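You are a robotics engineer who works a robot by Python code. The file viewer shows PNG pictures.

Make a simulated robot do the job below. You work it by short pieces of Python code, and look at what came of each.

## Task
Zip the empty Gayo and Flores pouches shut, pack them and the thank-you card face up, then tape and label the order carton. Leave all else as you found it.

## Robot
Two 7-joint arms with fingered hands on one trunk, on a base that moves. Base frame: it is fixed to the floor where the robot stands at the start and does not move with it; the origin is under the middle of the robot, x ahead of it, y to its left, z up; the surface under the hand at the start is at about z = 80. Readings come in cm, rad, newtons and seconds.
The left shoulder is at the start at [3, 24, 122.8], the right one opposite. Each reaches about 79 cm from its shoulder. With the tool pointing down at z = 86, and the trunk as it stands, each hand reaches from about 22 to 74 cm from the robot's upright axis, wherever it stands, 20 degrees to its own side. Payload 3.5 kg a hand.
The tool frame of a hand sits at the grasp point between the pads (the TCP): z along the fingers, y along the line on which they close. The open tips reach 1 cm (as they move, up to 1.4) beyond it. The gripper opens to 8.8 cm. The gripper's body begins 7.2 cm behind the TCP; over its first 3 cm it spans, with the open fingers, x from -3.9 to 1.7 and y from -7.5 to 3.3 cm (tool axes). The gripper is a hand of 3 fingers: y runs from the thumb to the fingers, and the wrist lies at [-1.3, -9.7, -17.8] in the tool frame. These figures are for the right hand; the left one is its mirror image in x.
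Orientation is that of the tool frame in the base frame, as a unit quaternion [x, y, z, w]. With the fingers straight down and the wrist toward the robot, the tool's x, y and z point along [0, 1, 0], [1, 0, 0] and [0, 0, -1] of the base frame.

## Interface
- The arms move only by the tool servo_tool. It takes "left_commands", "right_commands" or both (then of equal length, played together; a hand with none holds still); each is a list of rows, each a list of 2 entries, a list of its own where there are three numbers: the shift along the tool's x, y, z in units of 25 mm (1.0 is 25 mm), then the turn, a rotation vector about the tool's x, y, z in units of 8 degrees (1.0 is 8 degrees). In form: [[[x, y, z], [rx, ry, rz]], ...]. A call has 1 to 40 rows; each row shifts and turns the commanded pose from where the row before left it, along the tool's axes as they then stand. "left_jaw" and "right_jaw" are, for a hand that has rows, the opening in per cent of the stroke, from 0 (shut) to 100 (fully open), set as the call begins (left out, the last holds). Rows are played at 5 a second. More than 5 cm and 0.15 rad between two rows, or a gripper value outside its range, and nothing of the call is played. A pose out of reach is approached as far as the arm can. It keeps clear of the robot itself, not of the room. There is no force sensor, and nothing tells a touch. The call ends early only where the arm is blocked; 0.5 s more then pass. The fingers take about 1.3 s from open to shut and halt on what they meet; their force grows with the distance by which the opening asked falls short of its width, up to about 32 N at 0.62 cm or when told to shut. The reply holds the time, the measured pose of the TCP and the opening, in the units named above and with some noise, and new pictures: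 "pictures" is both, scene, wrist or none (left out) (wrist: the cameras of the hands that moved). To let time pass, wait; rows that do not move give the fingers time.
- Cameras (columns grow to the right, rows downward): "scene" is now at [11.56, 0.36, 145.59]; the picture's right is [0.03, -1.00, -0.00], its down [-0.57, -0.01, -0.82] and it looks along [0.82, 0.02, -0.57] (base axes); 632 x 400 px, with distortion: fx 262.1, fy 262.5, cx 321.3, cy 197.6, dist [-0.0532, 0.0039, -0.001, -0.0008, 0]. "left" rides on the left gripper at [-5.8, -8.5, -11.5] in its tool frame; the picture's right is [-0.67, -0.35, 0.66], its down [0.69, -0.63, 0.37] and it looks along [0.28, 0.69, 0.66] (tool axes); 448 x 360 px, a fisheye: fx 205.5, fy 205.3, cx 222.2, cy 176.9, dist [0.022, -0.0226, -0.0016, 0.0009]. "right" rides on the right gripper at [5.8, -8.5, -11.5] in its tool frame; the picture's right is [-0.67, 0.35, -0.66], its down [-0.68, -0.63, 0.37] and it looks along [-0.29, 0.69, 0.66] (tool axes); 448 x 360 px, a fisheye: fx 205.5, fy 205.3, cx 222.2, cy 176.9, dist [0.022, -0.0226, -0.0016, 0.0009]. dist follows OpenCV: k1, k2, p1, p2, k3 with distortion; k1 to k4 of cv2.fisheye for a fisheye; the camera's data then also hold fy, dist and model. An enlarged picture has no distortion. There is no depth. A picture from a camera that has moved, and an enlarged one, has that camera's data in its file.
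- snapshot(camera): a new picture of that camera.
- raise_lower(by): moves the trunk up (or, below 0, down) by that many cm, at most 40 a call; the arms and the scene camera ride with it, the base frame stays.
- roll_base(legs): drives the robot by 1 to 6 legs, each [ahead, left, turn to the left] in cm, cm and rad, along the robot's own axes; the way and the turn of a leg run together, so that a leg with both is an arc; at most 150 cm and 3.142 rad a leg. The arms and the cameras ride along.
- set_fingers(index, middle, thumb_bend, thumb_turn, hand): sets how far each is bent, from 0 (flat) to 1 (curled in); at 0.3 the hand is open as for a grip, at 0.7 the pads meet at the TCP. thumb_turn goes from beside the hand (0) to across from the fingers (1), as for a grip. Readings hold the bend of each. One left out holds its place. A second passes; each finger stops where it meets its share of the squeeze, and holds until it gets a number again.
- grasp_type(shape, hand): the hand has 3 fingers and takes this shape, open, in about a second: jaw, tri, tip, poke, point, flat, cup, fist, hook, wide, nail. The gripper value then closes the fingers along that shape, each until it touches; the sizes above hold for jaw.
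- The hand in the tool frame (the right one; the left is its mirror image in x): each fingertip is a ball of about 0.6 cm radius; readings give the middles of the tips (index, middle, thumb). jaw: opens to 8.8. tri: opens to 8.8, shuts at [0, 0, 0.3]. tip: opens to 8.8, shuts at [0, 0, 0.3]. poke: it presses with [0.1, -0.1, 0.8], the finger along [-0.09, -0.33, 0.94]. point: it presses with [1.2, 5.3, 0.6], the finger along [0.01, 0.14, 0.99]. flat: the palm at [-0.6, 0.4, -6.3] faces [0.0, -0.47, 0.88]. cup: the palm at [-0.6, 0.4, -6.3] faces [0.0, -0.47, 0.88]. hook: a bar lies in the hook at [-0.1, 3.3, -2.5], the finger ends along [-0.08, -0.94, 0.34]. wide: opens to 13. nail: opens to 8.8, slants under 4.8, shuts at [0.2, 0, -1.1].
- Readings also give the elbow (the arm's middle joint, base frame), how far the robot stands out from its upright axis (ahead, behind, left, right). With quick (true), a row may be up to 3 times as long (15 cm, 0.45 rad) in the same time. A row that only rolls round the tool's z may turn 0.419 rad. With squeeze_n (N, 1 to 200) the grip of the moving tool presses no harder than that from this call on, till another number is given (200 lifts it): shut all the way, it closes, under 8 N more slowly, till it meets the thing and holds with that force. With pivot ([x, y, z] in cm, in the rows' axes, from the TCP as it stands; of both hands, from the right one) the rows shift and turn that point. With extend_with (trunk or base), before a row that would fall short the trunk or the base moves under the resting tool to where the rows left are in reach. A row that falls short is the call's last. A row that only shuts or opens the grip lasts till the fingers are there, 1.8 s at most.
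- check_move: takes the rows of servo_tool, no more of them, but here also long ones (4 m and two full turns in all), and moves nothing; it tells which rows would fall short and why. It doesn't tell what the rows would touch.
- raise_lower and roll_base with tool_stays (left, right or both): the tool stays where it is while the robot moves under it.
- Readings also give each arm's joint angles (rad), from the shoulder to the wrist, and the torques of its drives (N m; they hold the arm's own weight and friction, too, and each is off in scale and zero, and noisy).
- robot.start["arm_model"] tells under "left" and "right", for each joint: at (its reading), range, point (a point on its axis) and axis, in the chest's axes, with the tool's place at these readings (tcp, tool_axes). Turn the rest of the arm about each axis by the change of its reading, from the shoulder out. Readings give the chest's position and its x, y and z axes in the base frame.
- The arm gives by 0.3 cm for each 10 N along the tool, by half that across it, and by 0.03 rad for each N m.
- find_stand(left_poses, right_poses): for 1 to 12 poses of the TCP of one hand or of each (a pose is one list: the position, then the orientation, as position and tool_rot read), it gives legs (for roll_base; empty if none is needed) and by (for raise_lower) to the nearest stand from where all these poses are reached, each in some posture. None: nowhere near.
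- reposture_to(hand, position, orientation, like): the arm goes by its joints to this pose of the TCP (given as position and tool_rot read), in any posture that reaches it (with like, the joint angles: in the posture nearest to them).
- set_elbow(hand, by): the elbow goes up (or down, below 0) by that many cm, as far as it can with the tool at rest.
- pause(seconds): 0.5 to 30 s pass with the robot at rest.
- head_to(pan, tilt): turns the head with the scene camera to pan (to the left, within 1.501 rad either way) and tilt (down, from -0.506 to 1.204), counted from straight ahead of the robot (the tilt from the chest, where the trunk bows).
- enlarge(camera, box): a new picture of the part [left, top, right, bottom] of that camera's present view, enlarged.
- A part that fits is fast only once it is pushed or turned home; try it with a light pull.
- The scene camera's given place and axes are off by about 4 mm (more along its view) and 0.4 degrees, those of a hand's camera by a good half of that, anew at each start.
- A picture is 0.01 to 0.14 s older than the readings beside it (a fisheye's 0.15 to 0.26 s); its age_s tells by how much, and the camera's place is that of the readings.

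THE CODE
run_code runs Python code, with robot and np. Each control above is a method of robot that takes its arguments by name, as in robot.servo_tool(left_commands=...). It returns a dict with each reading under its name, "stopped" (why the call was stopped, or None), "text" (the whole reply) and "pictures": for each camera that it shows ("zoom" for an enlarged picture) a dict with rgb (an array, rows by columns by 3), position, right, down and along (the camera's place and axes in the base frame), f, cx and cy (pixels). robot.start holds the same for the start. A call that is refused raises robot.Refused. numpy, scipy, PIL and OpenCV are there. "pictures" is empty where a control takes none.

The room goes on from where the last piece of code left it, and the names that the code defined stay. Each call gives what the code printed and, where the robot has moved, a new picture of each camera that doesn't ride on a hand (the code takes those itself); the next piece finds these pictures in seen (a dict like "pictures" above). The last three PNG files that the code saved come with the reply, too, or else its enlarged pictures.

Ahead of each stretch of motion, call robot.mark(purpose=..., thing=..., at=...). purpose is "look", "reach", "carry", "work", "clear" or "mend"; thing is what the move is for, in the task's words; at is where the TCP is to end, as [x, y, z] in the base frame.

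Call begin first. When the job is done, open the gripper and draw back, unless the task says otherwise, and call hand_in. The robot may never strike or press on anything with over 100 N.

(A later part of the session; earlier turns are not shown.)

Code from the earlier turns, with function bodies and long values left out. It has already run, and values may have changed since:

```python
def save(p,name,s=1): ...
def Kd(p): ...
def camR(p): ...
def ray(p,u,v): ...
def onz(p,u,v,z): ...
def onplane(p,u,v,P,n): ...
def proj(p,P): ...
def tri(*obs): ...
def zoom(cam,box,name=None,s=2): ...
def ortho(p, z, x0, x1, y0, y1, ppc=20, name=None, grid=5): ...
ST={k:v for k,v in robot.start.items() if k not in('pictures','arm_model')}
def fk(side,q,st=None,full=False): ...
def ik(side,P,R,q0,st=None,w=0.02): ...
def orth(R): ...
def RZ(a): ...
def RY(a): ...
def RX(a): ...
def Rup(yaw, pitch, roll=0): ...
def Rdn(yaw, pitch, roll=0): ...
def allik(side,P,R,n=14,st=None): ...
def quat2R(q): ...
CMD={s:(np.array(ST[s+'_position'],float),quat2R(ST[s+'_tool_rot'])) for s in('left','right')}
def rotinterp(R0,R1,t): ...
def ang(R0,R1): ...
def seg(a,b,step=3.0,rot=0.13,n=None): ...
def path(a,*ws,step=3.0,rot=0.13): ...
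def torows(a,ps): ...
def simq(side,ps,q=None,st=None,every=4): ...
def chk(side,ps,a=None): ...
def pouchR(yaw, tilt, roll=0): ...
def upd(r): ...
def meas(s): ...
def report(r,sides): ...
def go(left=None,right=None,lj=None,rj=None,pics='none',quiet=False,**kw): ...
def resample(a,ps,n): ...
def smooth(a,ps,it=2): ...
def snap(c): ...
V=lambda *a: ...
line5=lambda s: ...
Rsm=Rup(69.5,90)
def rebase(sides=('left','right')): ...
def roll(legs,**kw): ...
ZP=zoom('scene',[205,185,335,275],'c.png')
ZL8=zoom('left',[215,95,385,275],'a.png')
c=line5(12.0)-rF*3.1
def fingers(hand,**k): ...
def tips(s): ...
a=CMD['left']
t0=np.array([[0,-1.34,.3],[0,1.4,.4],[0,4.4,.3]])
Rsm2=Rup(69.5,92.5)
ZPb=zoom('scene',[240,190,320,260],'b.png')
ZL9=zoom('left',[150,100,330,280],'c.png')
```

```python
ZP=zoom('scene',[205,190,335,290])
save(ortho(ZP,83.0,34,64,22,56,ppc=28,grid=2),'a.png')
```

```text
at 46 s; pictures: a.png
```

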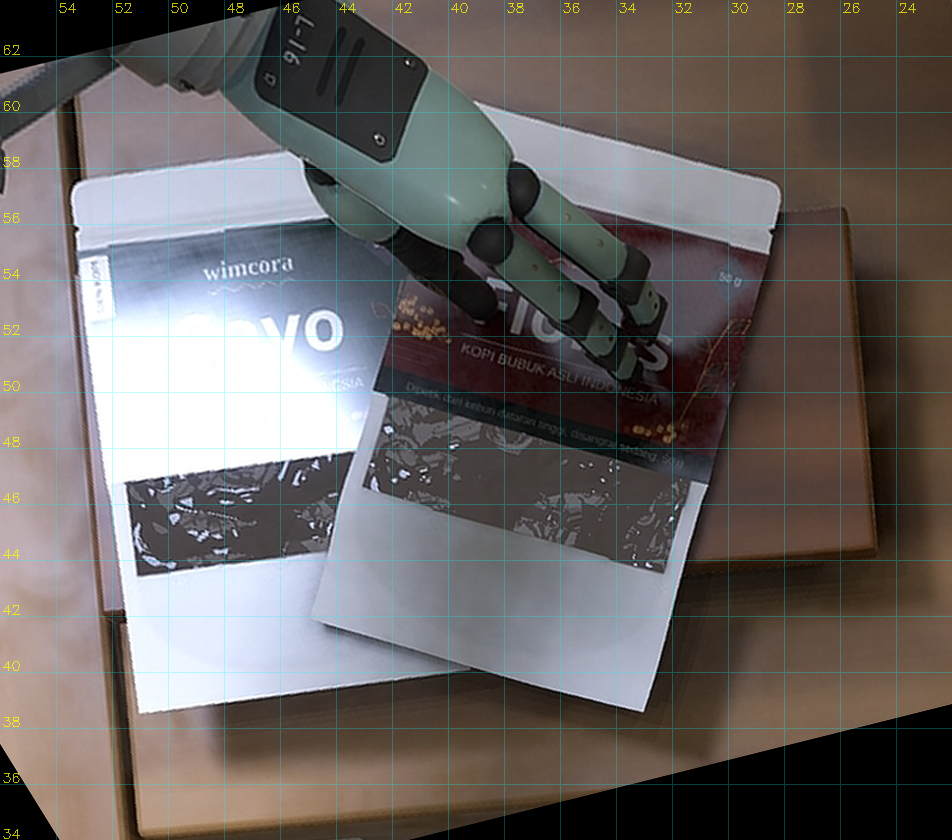

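```python
robot.mark(purpose='work',thing='Flores pouch',at=[49,34,83.6])
a=CMD['left']
a1=(a[0]+V(0,0,-0.17),Rup(69.5,90))
def planar(pose,c0,c1,dyaw,n):
    out=[]
    for k in range(1,n+1):
        t=k/n; R=RZ(dyaw*t); out.append((c0+(c1-c0)*t+R@(pose[0]-c0),R@pose[1]))
    return out
ps=[a1,a1]+planar(a1,V(57.3,28,0),V(56.97,26.8,0),19.7,8)
r=go(left=ps,pics='both')
print(tips('left'),ST['left_joint torques'])
ZP=zoom('scene',[205,190,335,290])
save(ortho(ZP,83.0,34,64,22,56,ppc=28,grid=2),'a.png')
save(r['pictures']['left'],'b.png',2)
```

```text
t 48.0 stopped: None
  left [49.11 34.48 84.  ] err [-0.14  0.28  0.37] rot [-0.12 -0.46 -0.23] w 4.43 q [ 0.3   0.51 -0.22  1.71  1.77 -1.89 -0.56]
[[48.58 30.16 83.62]
 [49.9  30.29 83.72]
 [49.21 36.06 83.72]] [4.43, 2.66, 1.45, 3.26, 0.01, -0.11, -0.02]
at 48 s; pictures: scene, a.png, b.png
```

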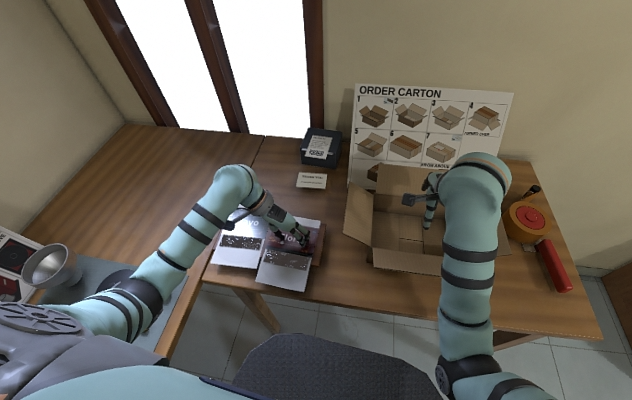

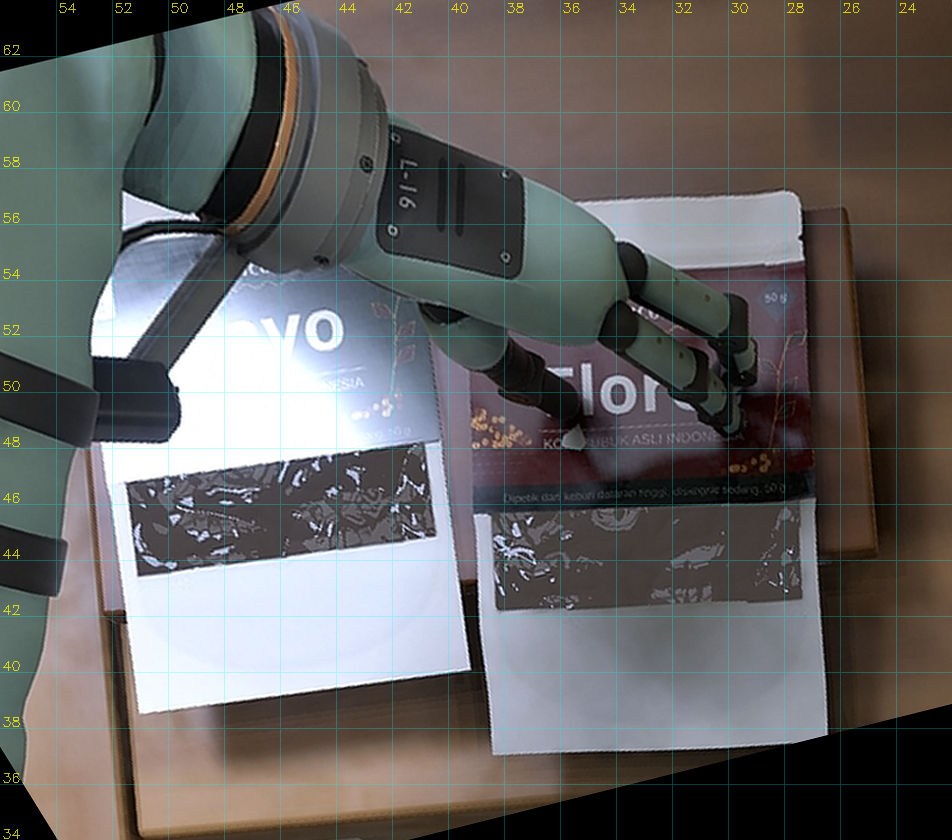

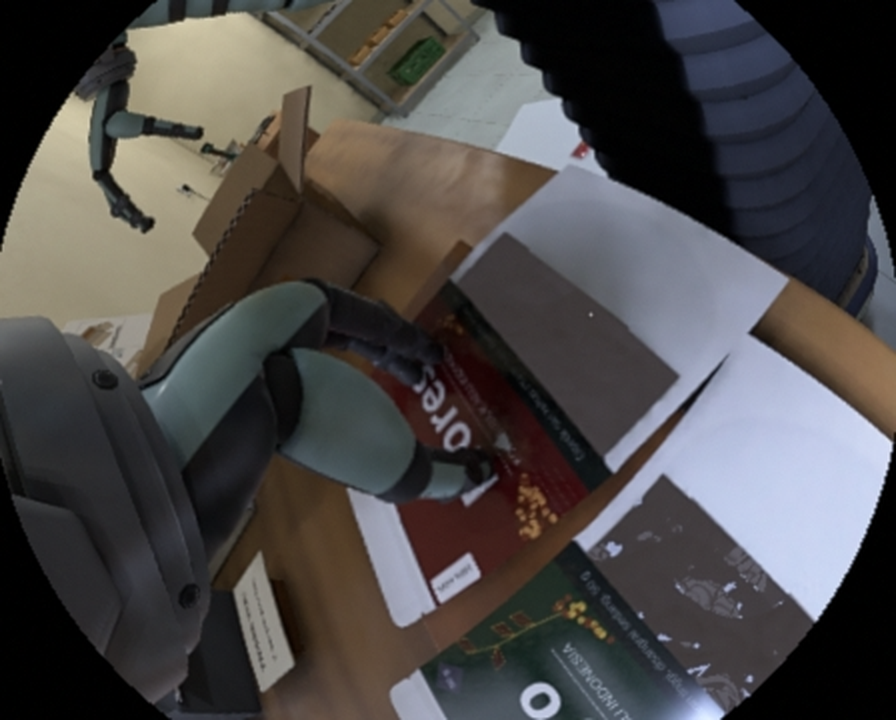

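```python
robot.mark(purpose='reach',thing='Flores pouch zip',at=[55.3,28,86])
a=CMD['left']
Rp=Rup(90,98)
ps=smooth(a,path(a,(a[0]+V(0,0,1.5),a[1],0.75),(V(55.3,28.2,87),Rp,2.0)),1)
r=go(left=ps)
r=robot.grasp_type(shape='poke',hand='left'); upd(r); print(ST['left_fingertips'],ST['left_bend'],ST['left_width'])
print(tips('left'))
ZP=zoom('scene',[250,200,330,295])
save(ortho(ZP,83.0,35,60,23,43,ppc=36,grid=2),'a.png')
ZLz=zoom('left',[170,150,310,320],'b.png')
Zz0=zoom('scene',[280,205,330,240],'c.png')
```

```text
t 50.5 stopped: None
  left [55.16 28.21 86.95] err [-0.14  0.01 -0.05] rot [-0.02 -0.1   0.24] w 4.33 q [ 0.5   0.39 -0.22  1.5   1.8  -1.84 -0.57]
[[-0.22, 0.32, 0.32], [0.82, -0.31, -3.47], [-0.97, 0.16, -3.32]] [0.7, 0.9, 1.0, 0.93] 0.0
[[54.93 27.85 86.67]
 [55.97 29.   90.33]
 [54.18 28.51 90.25]]
at 52 s; pictures: scene, a.png, b.png, c.png
```

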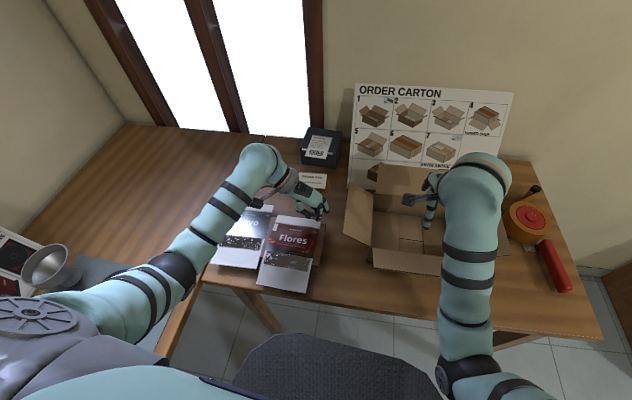

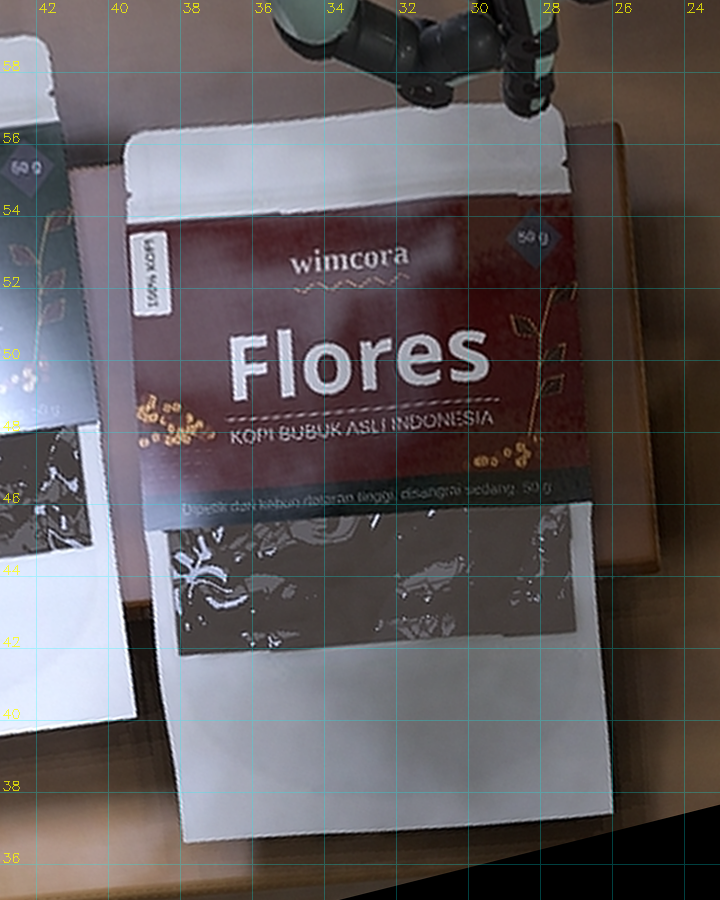

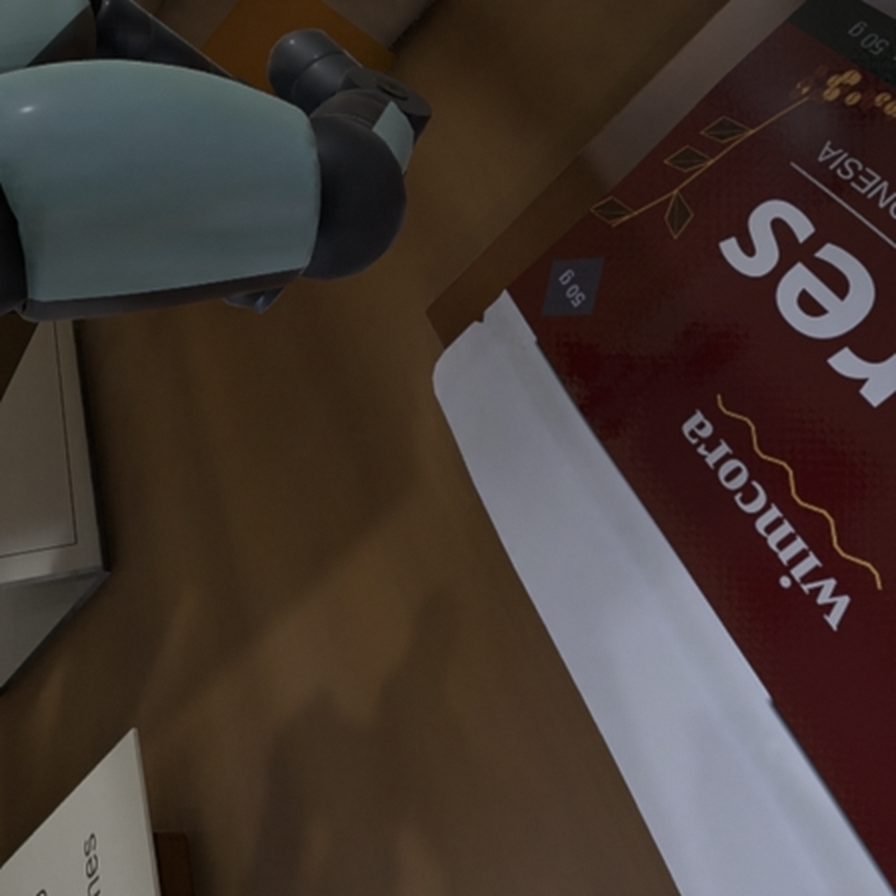

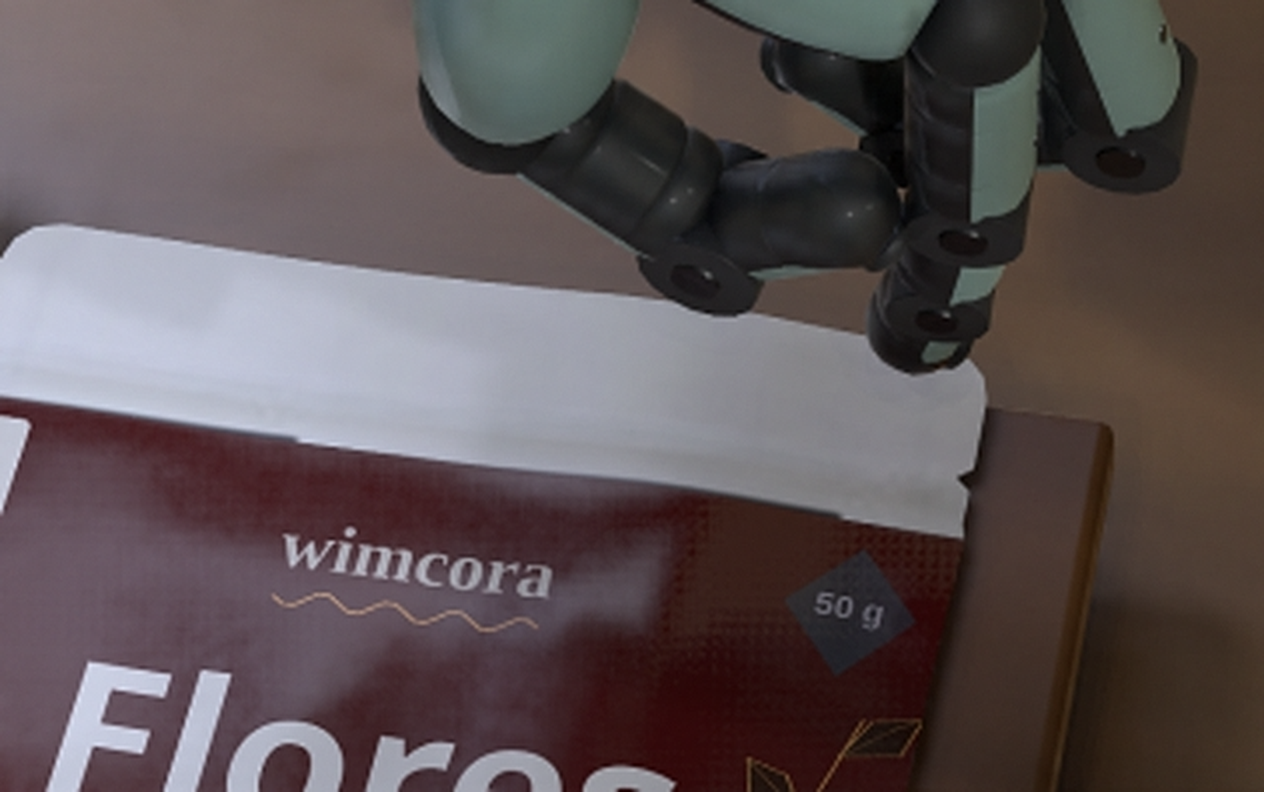

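```python
Lz=snap('left')
print('right notch',onz(ZLz,481,321,83.05),onz(Zz0,963,480,83.05),tri((ZLz,481,321),(Zz0,963,480)))
print('label TR',onz(ZLz,505,290,83.05),onz(Zz0,963,538,83.05),tri((ZLz,505,290),(Zz0,963,538)))
print('step',onz(ZLz,771,698,83.05),onz(Zz0,297,438,83.05),tri((ZLz,771,698),(Zz0,297,438)))
ZLz2=zoom('left',[225,215,335,350],'b.png')
save(np.vstack([ortho(ZLz,83.05,51,59,25,42,ppc=60,grid=1),ortho(Zz0,83.05,51,59,25,42,ppc=60,grid=1)]),'a.png')
def stretch(im,lo,hi): return np.clip((im.astype(float)-lo)*255/(hi-lo),0,255).astype(np.uint8)
save(stretch(Zz0['rgb'],120,200),'c.png')
```

```text
right notch [55.64 27.26 83.05] [55.41 27.32 83.05] (array([55.53, 27.31, 83.05]), np.float64(0.1))
label TR [54.83 27.06 83.05] [54.64 27.12 83.05] (array([54.73, 27.11, 83.06]), np.float64(0.08))
step [54.26 35.12 83.05] [54.08 35.19 83.05] (array([54.18, 35.16, 83.05]), np.float64(0.09))
at 52 s; pictures: b.png, a.png, c.png
```

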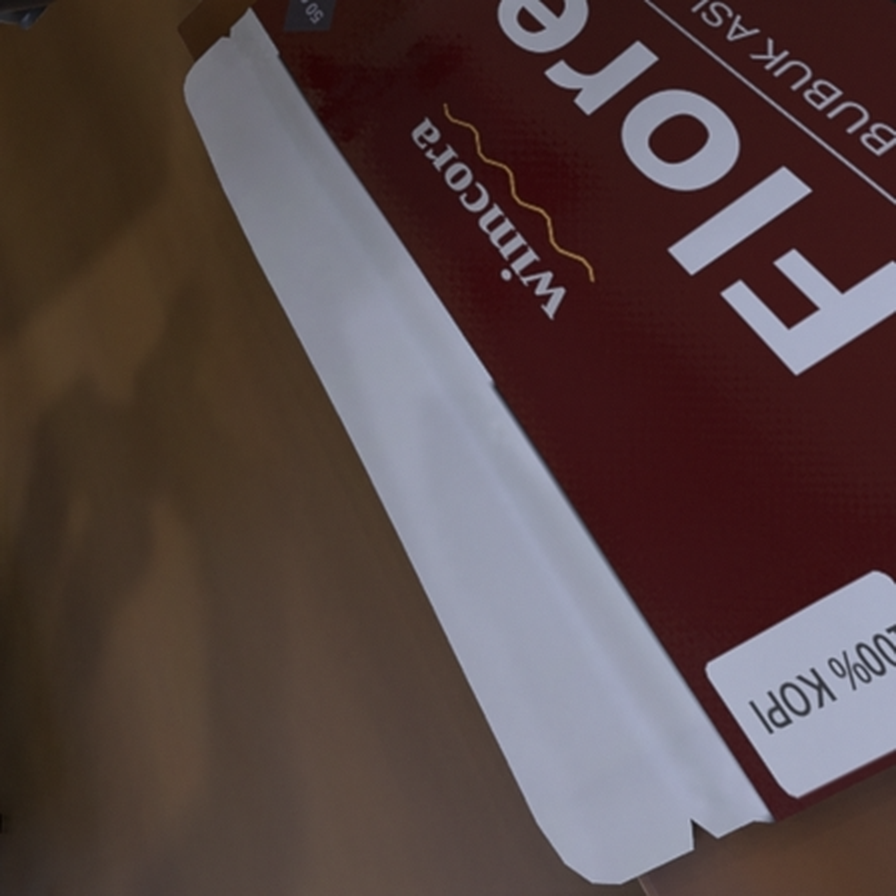

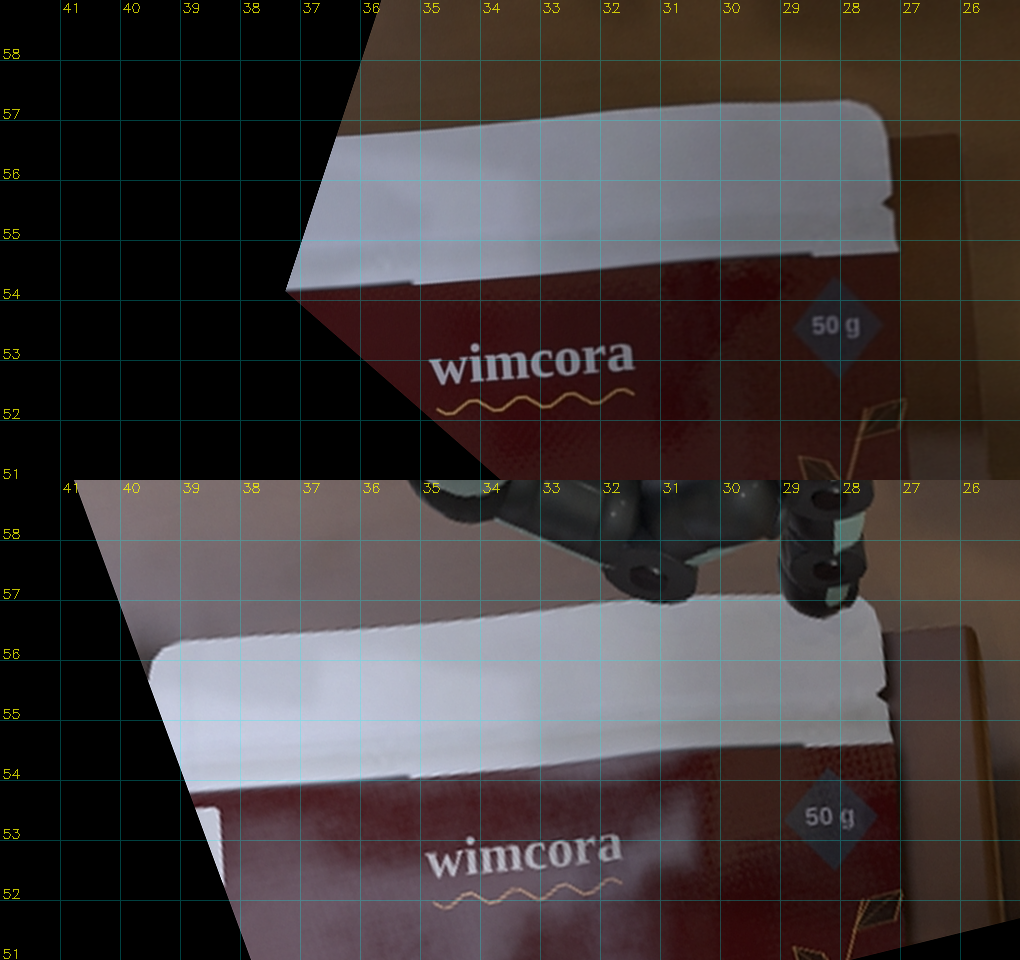

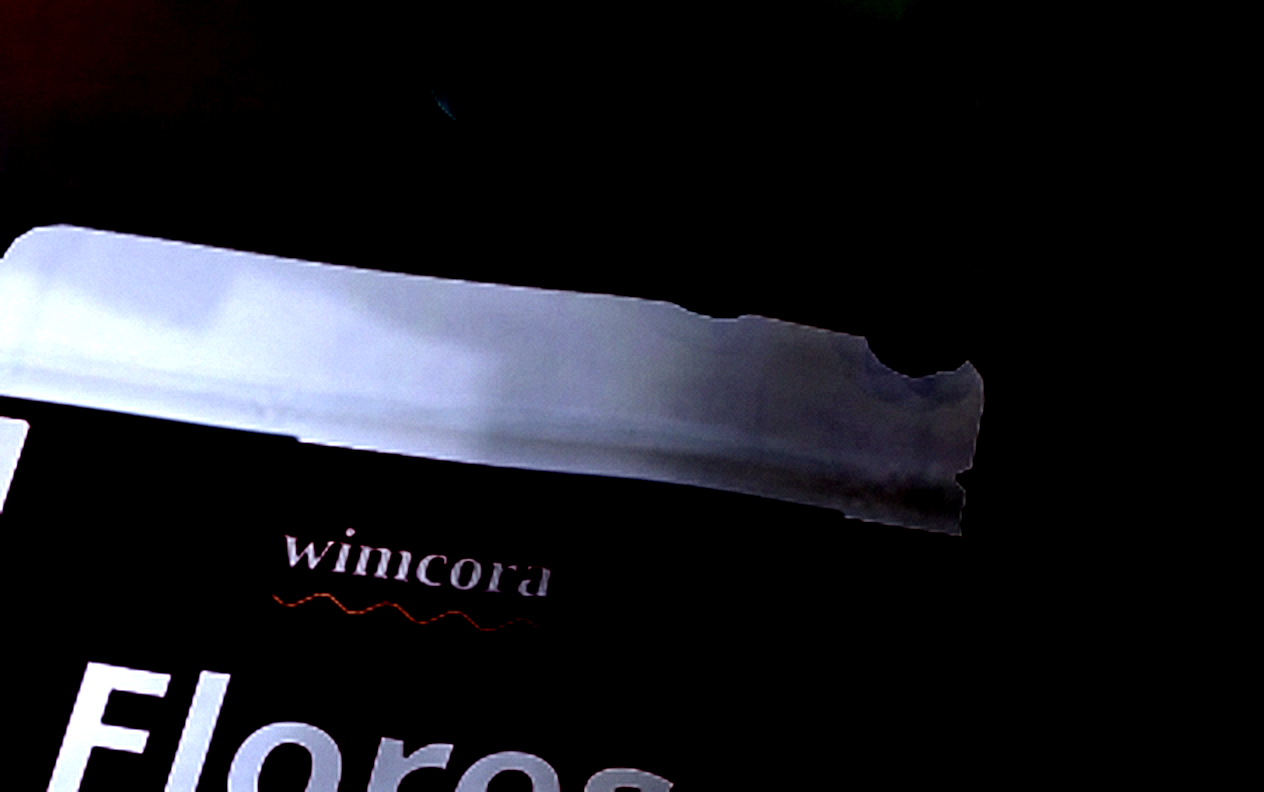

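```python
tipP=V(-0.22,0.32,0.32)
def tcp_for(tip,R,t=tipP): return (np.array(tip,float)-R@t,R)
zA=V(55.3,27.75,0); zB=V(54.5,38.75,0)
zp=[zA+(zB-zA)*k/11 for k in range(12)]
robot.mark(purpose='work',thing='Flores pouch zip',at=list(tcp_for(zp[-1]+V(0,0,83.6),Rp)[0]))
a=CMD['left']
ps=path(a,tcp_for(zp[0]+V(0,0,84.3),Rp)+(1.5,),tcp_for(zp[0]+V(0,0,83.15),Rp)+(0.6,))
r=go(left=ps)
print(tips('left')[0],ST['left_fingertips'][0],ST['left_joint torques'])
Zz1=zoom('scene',[280,205,330,240],'a.png')
ZLz3=zoom('left',[170,150,310,320],'b.png')
```

```text
t 53.4 stopped: None
  left [55.51 28.14 83.71] err [-0.01  0.03  0.29] rot [-0.02 -0.11  0.12] w 0.0 q [ 0.49  0.35 -0.22  1.4   1.74 -1.79 -0.7 ]
[55.29 28.19 83.49] [-0.22, -0.08, 0.21] [5.94, 2.8, 1.66, 2.31, -0.45, -0.31, -0.11]
at 54 s; pictures: scene, a.png, b.png
```

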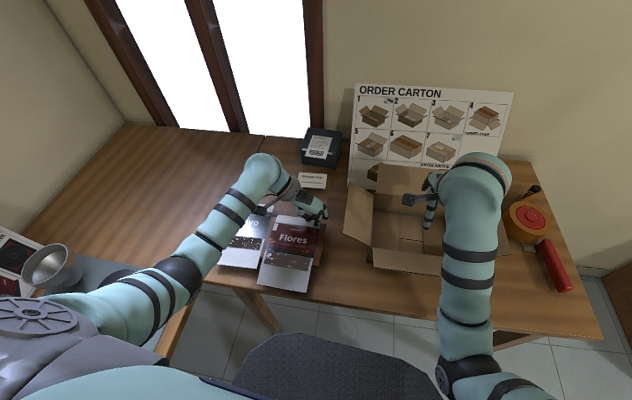

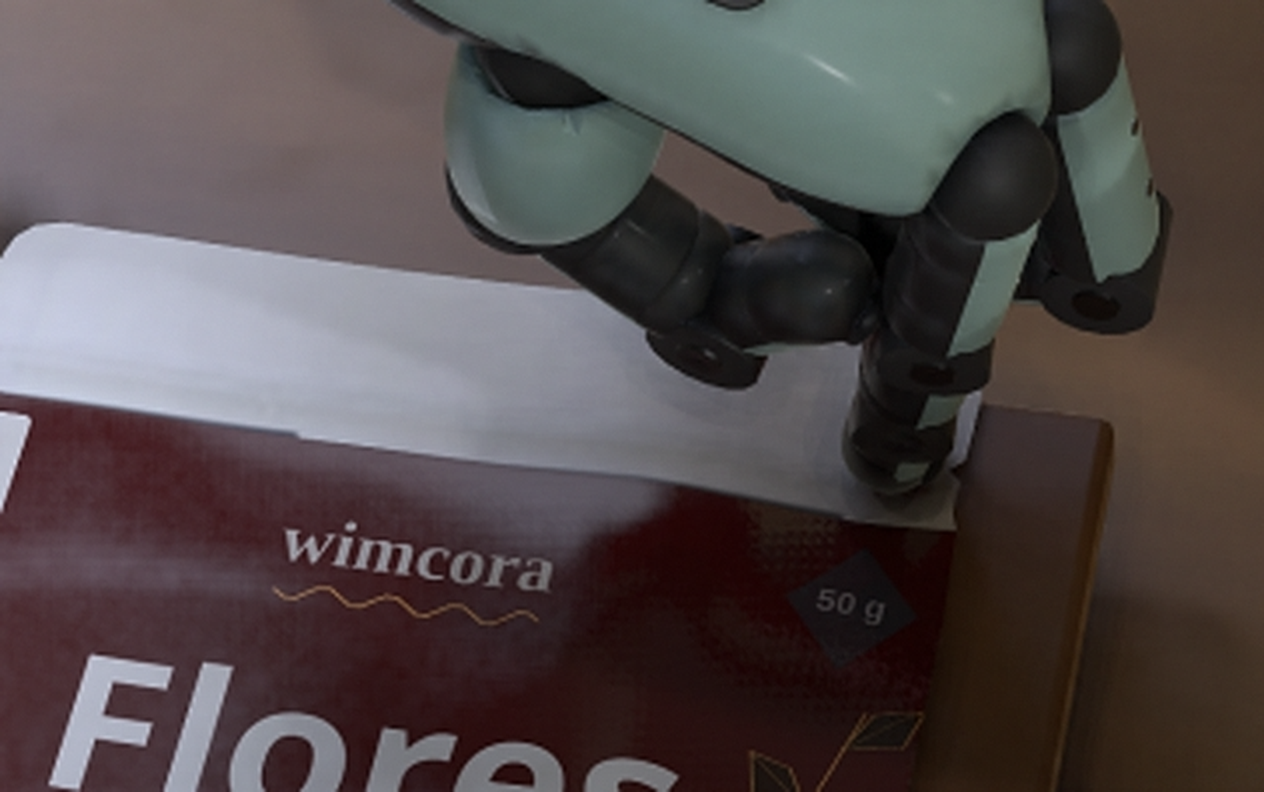

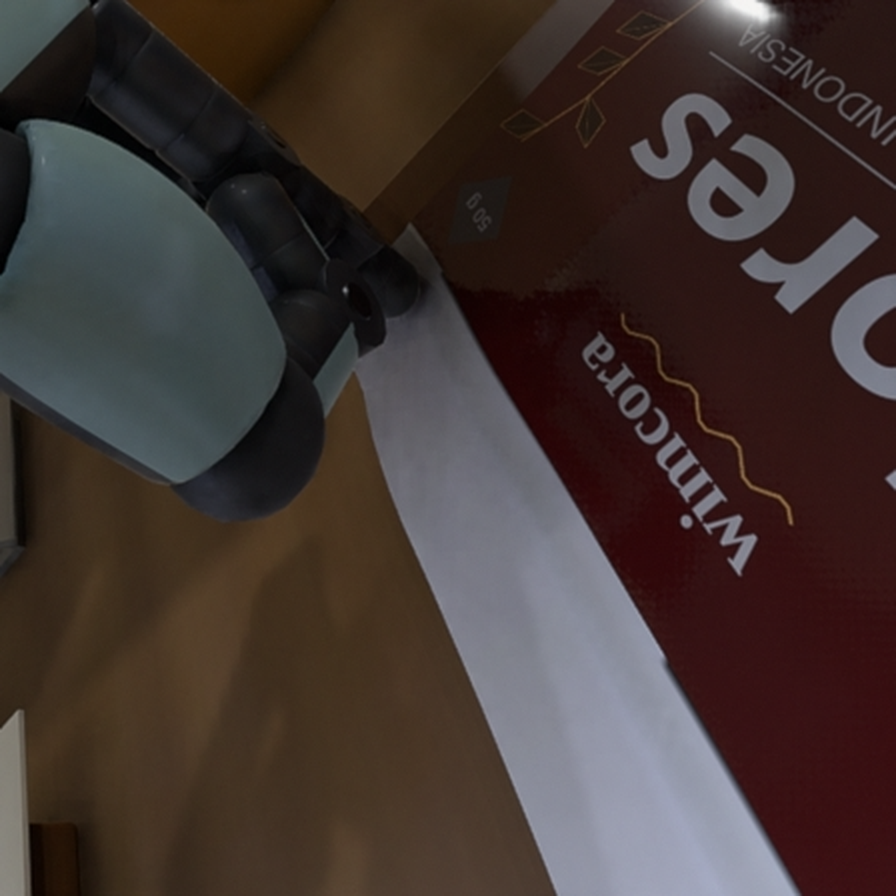

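```python
Rp=Rup(90,107)
def presses(pts,R,zup=84.3,zdn=82.95):
    ps=[]
    for p in pts:
        ps+=[tcp_for(p+V(0,0,zup),R),tcp_for(p+V(0,0,zdn),R),tcp_for(p+V(0,0,zdn),R),tcp_for(p+V(0,0,zup),R)]
    return ps
zA=V(55.33,27.55,0); zB=V(54.5,38.65,0)
zp=[zA+(zB-zA)*k/11 for k in range(12)]
a=CMD['left']
ps=path(a,(a[0]+V(0,0,1.2),rotinterp(a[1],Rp,0.4)))+presses(zp[:6],Rp)[:-1]
r=go(left=ps)
print(tips('left')[0],ST['left_fingertips'][0],ST['left_joint torques'])
Zz2=zoom('scene',[280,205,330,240],'a.png')
ZLz3=zoom('left',[150,130,310,320],'b.png')
```

```text
t 62.9 stopped: None
  left [55.09 33.   83.62] err [-0.08  0.    0.46] rot [-0.14 -0.44  0.18] w 0.0 q [ 0.44  0.4  -0.09  1.3   1.96 -1.85 -0.86]
[54.87 33.01 83.39] [-0.22, -0.08, 0.21] [4.43, 3.62, 0.06, 1.38, -1.28, -0.67, -0.16]
at 63 s; pictures: scene, a.png, b.png
```

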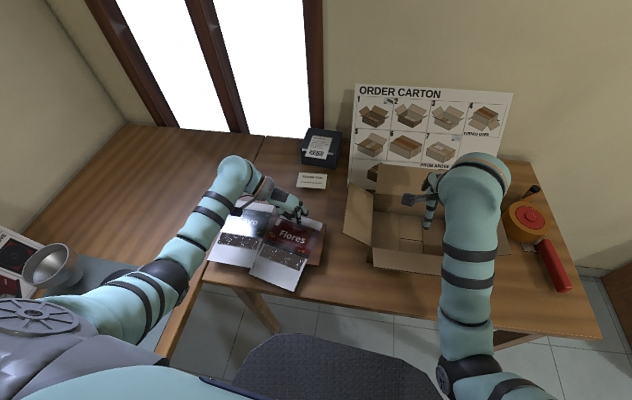

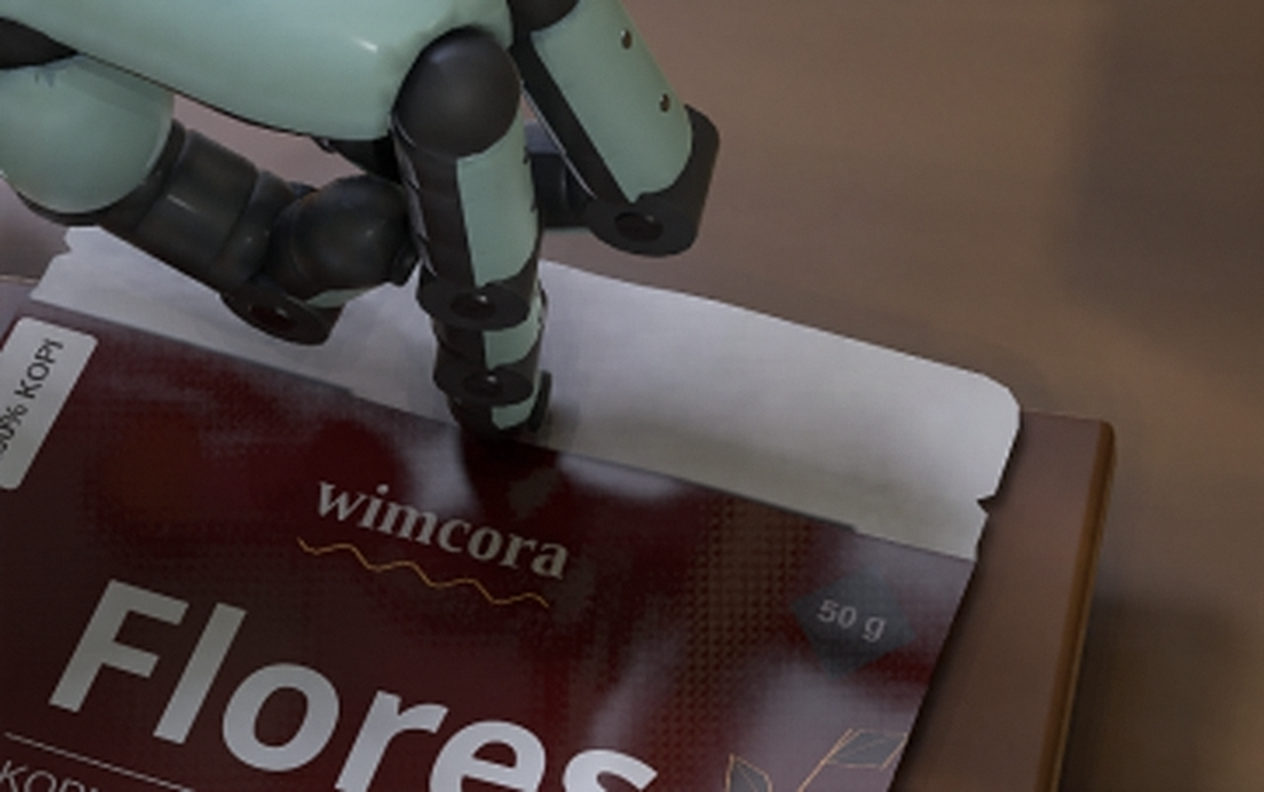

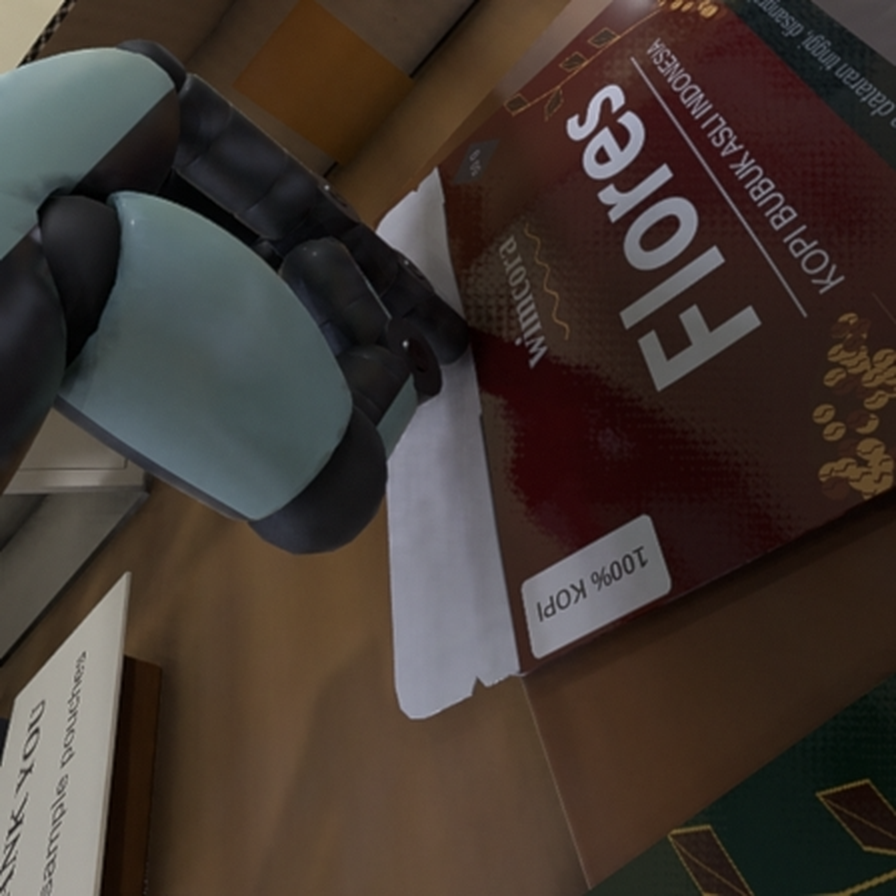

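```python
a=CMD['left']
r=go(left=path(a,(a[0]+V(0,0,2.2),a[1],1.1)))
ZP=zoom('scene',[205,195,335,300])
save(ortho(ZP,83.0,34,62,22,56,ppc=28,grid=2),'a.png')
Zz2=zoom('scene',[275,205,330,240],'b.png')
ZLz3=zoom('left',[190,160,310,300],'c.png')
```

```text
t 67.8 stopped: None
  left [55.12 33.11 85.32] err [-0.05  0.11 -0.04] rot [ 0.09 -0.19  0.26] w 0.0 q [ 0.44  0.43 -0.1   1.36  1.98 -1.86 -0.8 ]
at 68 s; pictures: scene, a.png, b.png, c.png
```

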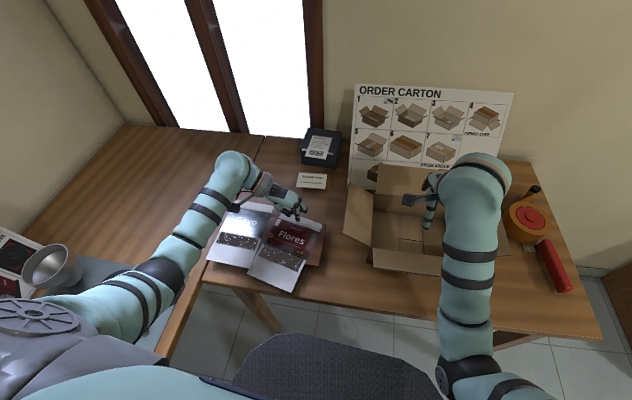

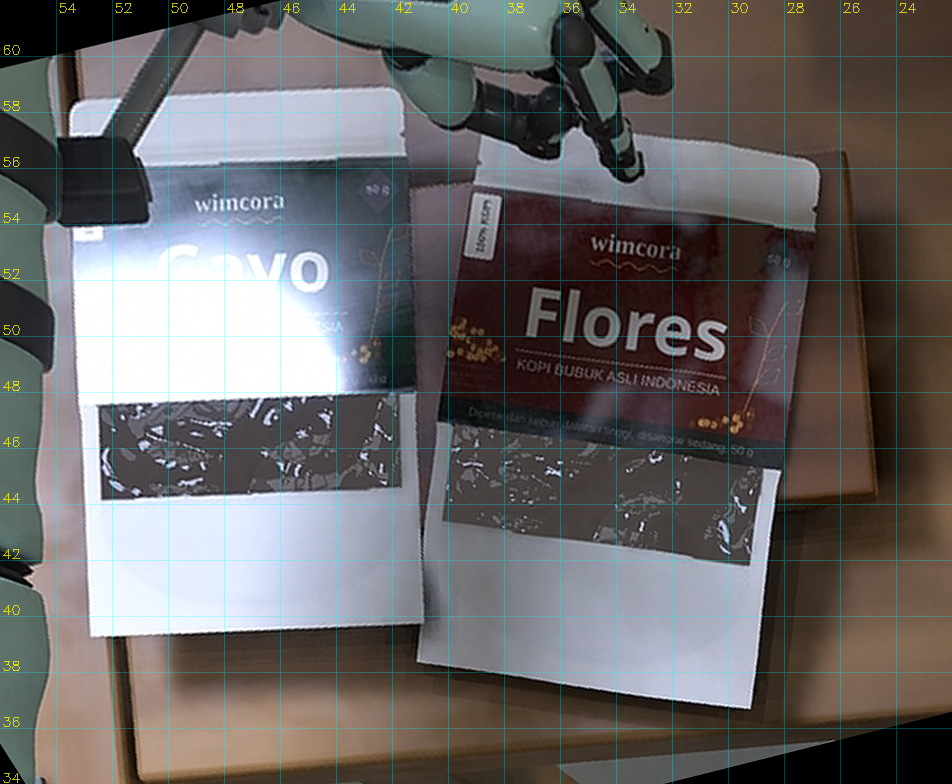

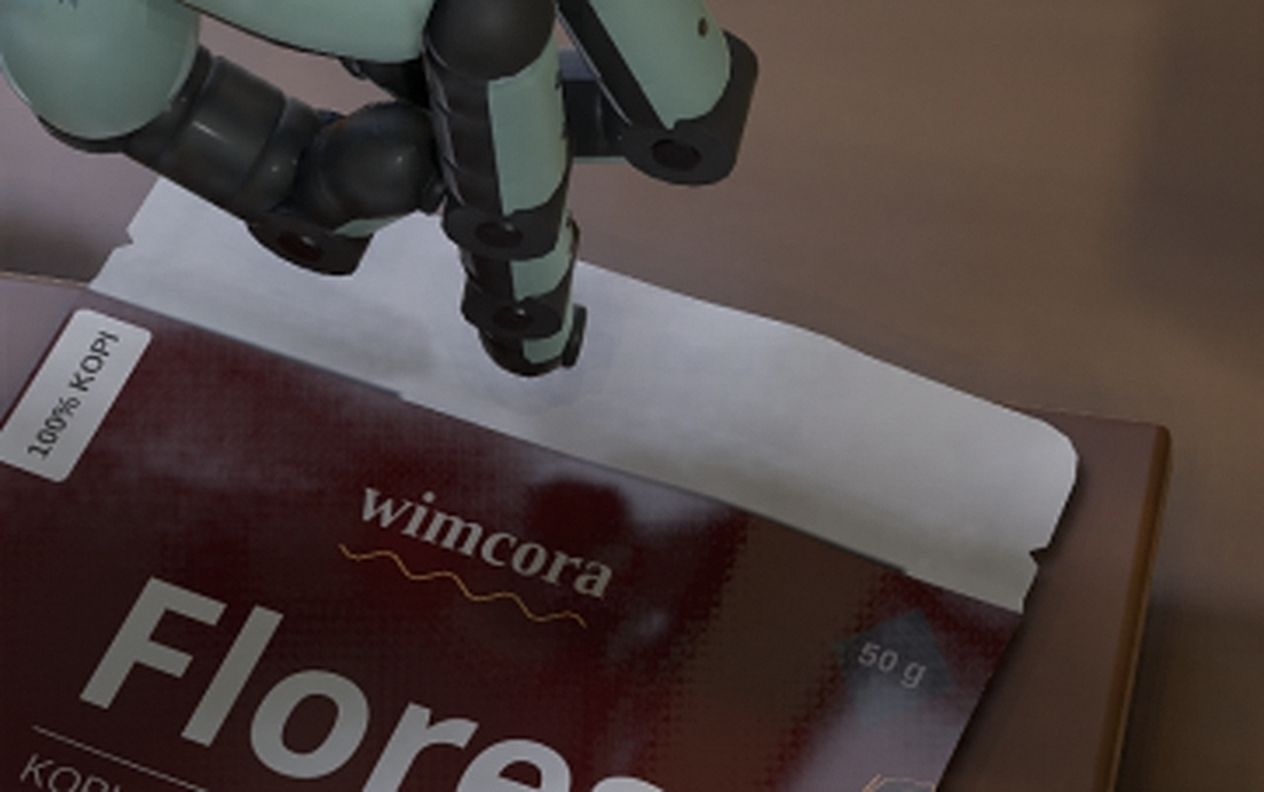

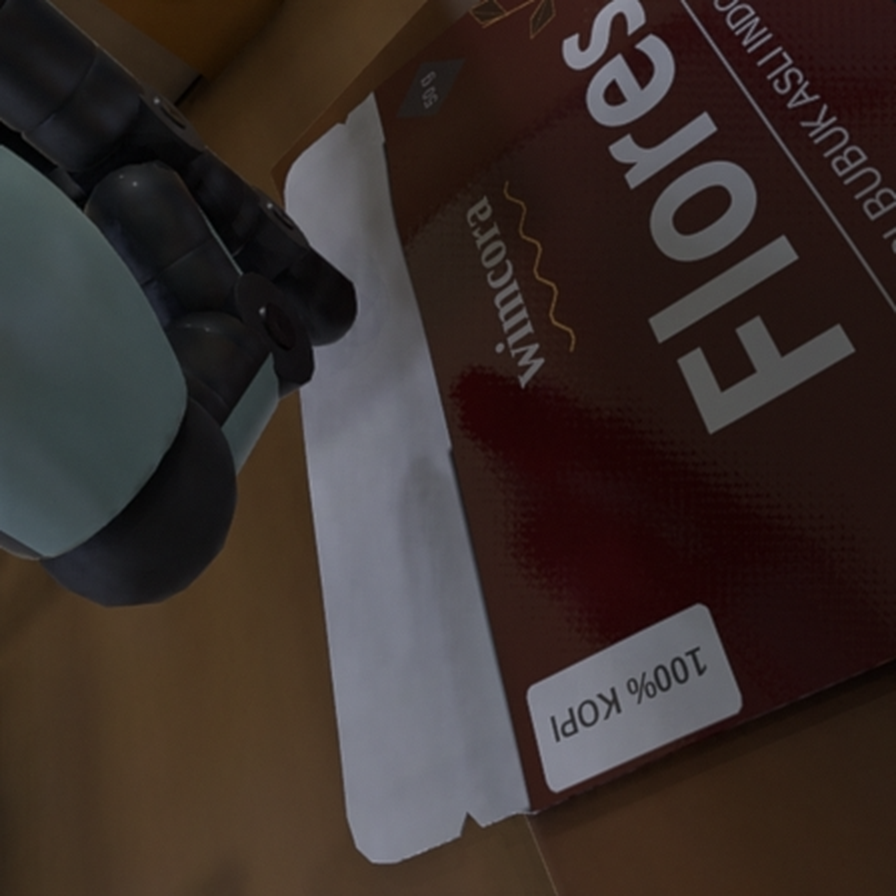

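```python
Sc=snap('scene'); Lc=snap('left'); Rc=snap('right')
for z in (70,80,90,100): print(z,onz(Sc,300,335,z))
save(Lc,'a.png',2); save(Rc,'b.png',2)
def shifted(dx,dy,dz=0):
    s=dict(ST); s['chest position']=list(np.array(ST['chest position'])+[dx,dy,dz]); return s
for dx,dy in [(5,0),(7,3)]:
  for yaw in (184,205):
    st=shifted(dx,dy); a=(CMD['left'][0]+V(dx,dy,5),CMD['left'][1])
    ps=path(a,(V(62,42,92),Rup(140,60)),(V(62,42,86),Rup(yaw,20)),(V(57.5,53,83),Rup(yaw,20)),(V(57.5,41,83),Rup(yaw,20)),(V(58,27,83),Rup(yaw,20)))
    print(dx,dy,yaw); simq('left',ps,st=st,every=5)
```

```text
70 [30.6  26.31 70.  ]
80 [29.13 25.03 80.  ]
90 [27.67 23.74 90.  ]
100 [ 26.2   22.45 100.  ]
5 0 184
0 [60.36 33.9  90.53] [ 0.47  0.53 -0.13  1.52  2.   -1.87 -0.54] 0.0
5 [61.27 38.4  91.34] [ 0.55  0.66 -0.27  1.64  1.72 -1.9   0.08] 0.0
10 [62.   42.   91.25] [ 0.75  0.72 -0.51  1.48  1.72 -2.15  0.68] 0.0
15 [62.  42.  87.5] [ 1.    0.53 -0.68  0.76  1.91 -2.33  0.99] 0.0
17 [62. 42. 86.] [ 1.16  0.36 -0.76  0.2   1.89 -2.24  0.86] 1.1
18 [61.1 44.2 85.4] [ 1.14  0.4  -0.8   0.19  1.91 -2.22  0.81] 0.81
19 [60.2 46.4 84.8] [ 1.12  0.43 -0.83  0.19  1.93 -2.2   0.76] 0.6
20 [59.3 48.6 84.2] [ 1.1   0.46 -0.86  0.19  1.93 -2.18  0.71] 0.48
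21 [58.4 50.8 83.6] [ 1.07  0.5  -0.88  0.19  1.94 -2.15  0.66] 0.44
22 [57.5 53.  83. ] [ 1.05  0.53 -0.91  0.19  1.95 -2.13  0.6 ] 0.48
25 [57.5 44.  83. ] [ 0.97  0.55 -0.92  0.61  2.09 -2.23  1.03] 0.0
30 [57.9 29.8 83. ] [ 1.06  0.31 -0.97  0.58  2.1  -2.19  1.24] 0.0
31 [58. 27. 83.] [ 1.1   0.23 -0.98  0.49  2.08 -2.17  1.22] 0.0
5 0 205
0 [60.36 33.9  90.53] [ 0.47  0.53 -0.13  1.52  2.   -1.87 -0.54] 0.0
5 [61.27 38.4  91.34] [ 0.55  0.66 -0.27  1.64  1.72 -1.9   0.08] 0.0
10 [62.   42.   91.45] [ 0.74  0.73 -0.49  1.5   1.72 -2.13  0.68] 0.0
15 [62.   42.   88.73] [ 0.89  0.65 -0.62  1.05  1.92 -2.24  1.07] 0.0
20 [62. 42. 86.] [ 1.12  0.43 -0.67  0.2   1.98 -2.22  1.12] 0.33
24 [58.4 50.8 83.6] [ 1.03  0.56 -0.72  0.19  1.99 -2.16  0.92] 0.33
25 [57.5 53.  83. ] [ 1.    0.6  -0.74  0.19  2.   -2.14  0.87] 0.53
30 [57.6 38.2 83. ] [ 0.87  0.58 -0.79  0.81  2.15 -2.17  1.45] 0.0
34 [58. 27. 83.] [ 0.95  0.39 -0.85  0.79  2.1  -2.1   1.58] 0.0
7 3 184
0 [62.16 36.6  90.53] [ 0.47  0.52 -0.13  1.54  1.99 -1.86 -0.53] 0.0
5 [62.07 39.6  91.34] [ 0.53  0.65 -0.3   1.71  1.7  -1.9   0.14] 0.0
10 [62.   42.   91.25] [ 0.74  0.72 -0.56  1.59  1.75 -2.17  0.81] 0.0
15 [62.  42.  87.5] [ 0.95  0.57 -0.76  0.96  2.02 -2.34  1.17] 0.0
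20 [59.3 48.6 84.2] [ 0.92  0.58 -0.76  0.68  2.05 -2.37  1.11] 0.0
25 [57.5 44.  83. ] [ 0.86  0.57 -0.8   0.87  2.09 -2.35  1.27] 0.0
30 [57.9 29.8 83. ] [ 0.97  0.3  -0.87  0.77  2.06 -2.27  1.43] 0.0
31 [58. 27. 83.] [ 1.01  0.23 -0.87  0.69  2.03 -2.24  1.42] 0.0
7 3 205
0 [62.16 36.6  90.53] [ 0.47  0.52 -0.13  1.54  1.99 -1.86 -0.53] 0.0
5 [62.07 39.6  91.34] [ 0.53  0.65 -0.3   1.71  1.7  -1.9   0.14] 0.0
10 [62.   42.   91.45] [ 0.72  0.72 -0.54  1.61  1.74 -2.15  0.81] 0.0
15 [62.   42.   88.73] [ 0.86  0.67 -0.67  1.21  1.97 -2.23  1.2 ] 0.0
20 [62. 42. 86.] [ 0.96  0.55 -0.73  0.69  2.17 -2.29  1.46] 0.0
25 [57.5 53.  83. ] [ 0.8   0.72 -0.67  0.72  2.11 -2.26  1.24] 0.0
30 [57.6 38.2 83. ] [ 0.8   0.59 -0.77  1.01  2.14 -2.18  1.6 ] 0.0
34 [58. 27. 83.] [ 0.89  0.37 -0.82  0.94  2.07 -2.1   1.71] 0.0
at 68 s; pictures: a.png, b.png
```

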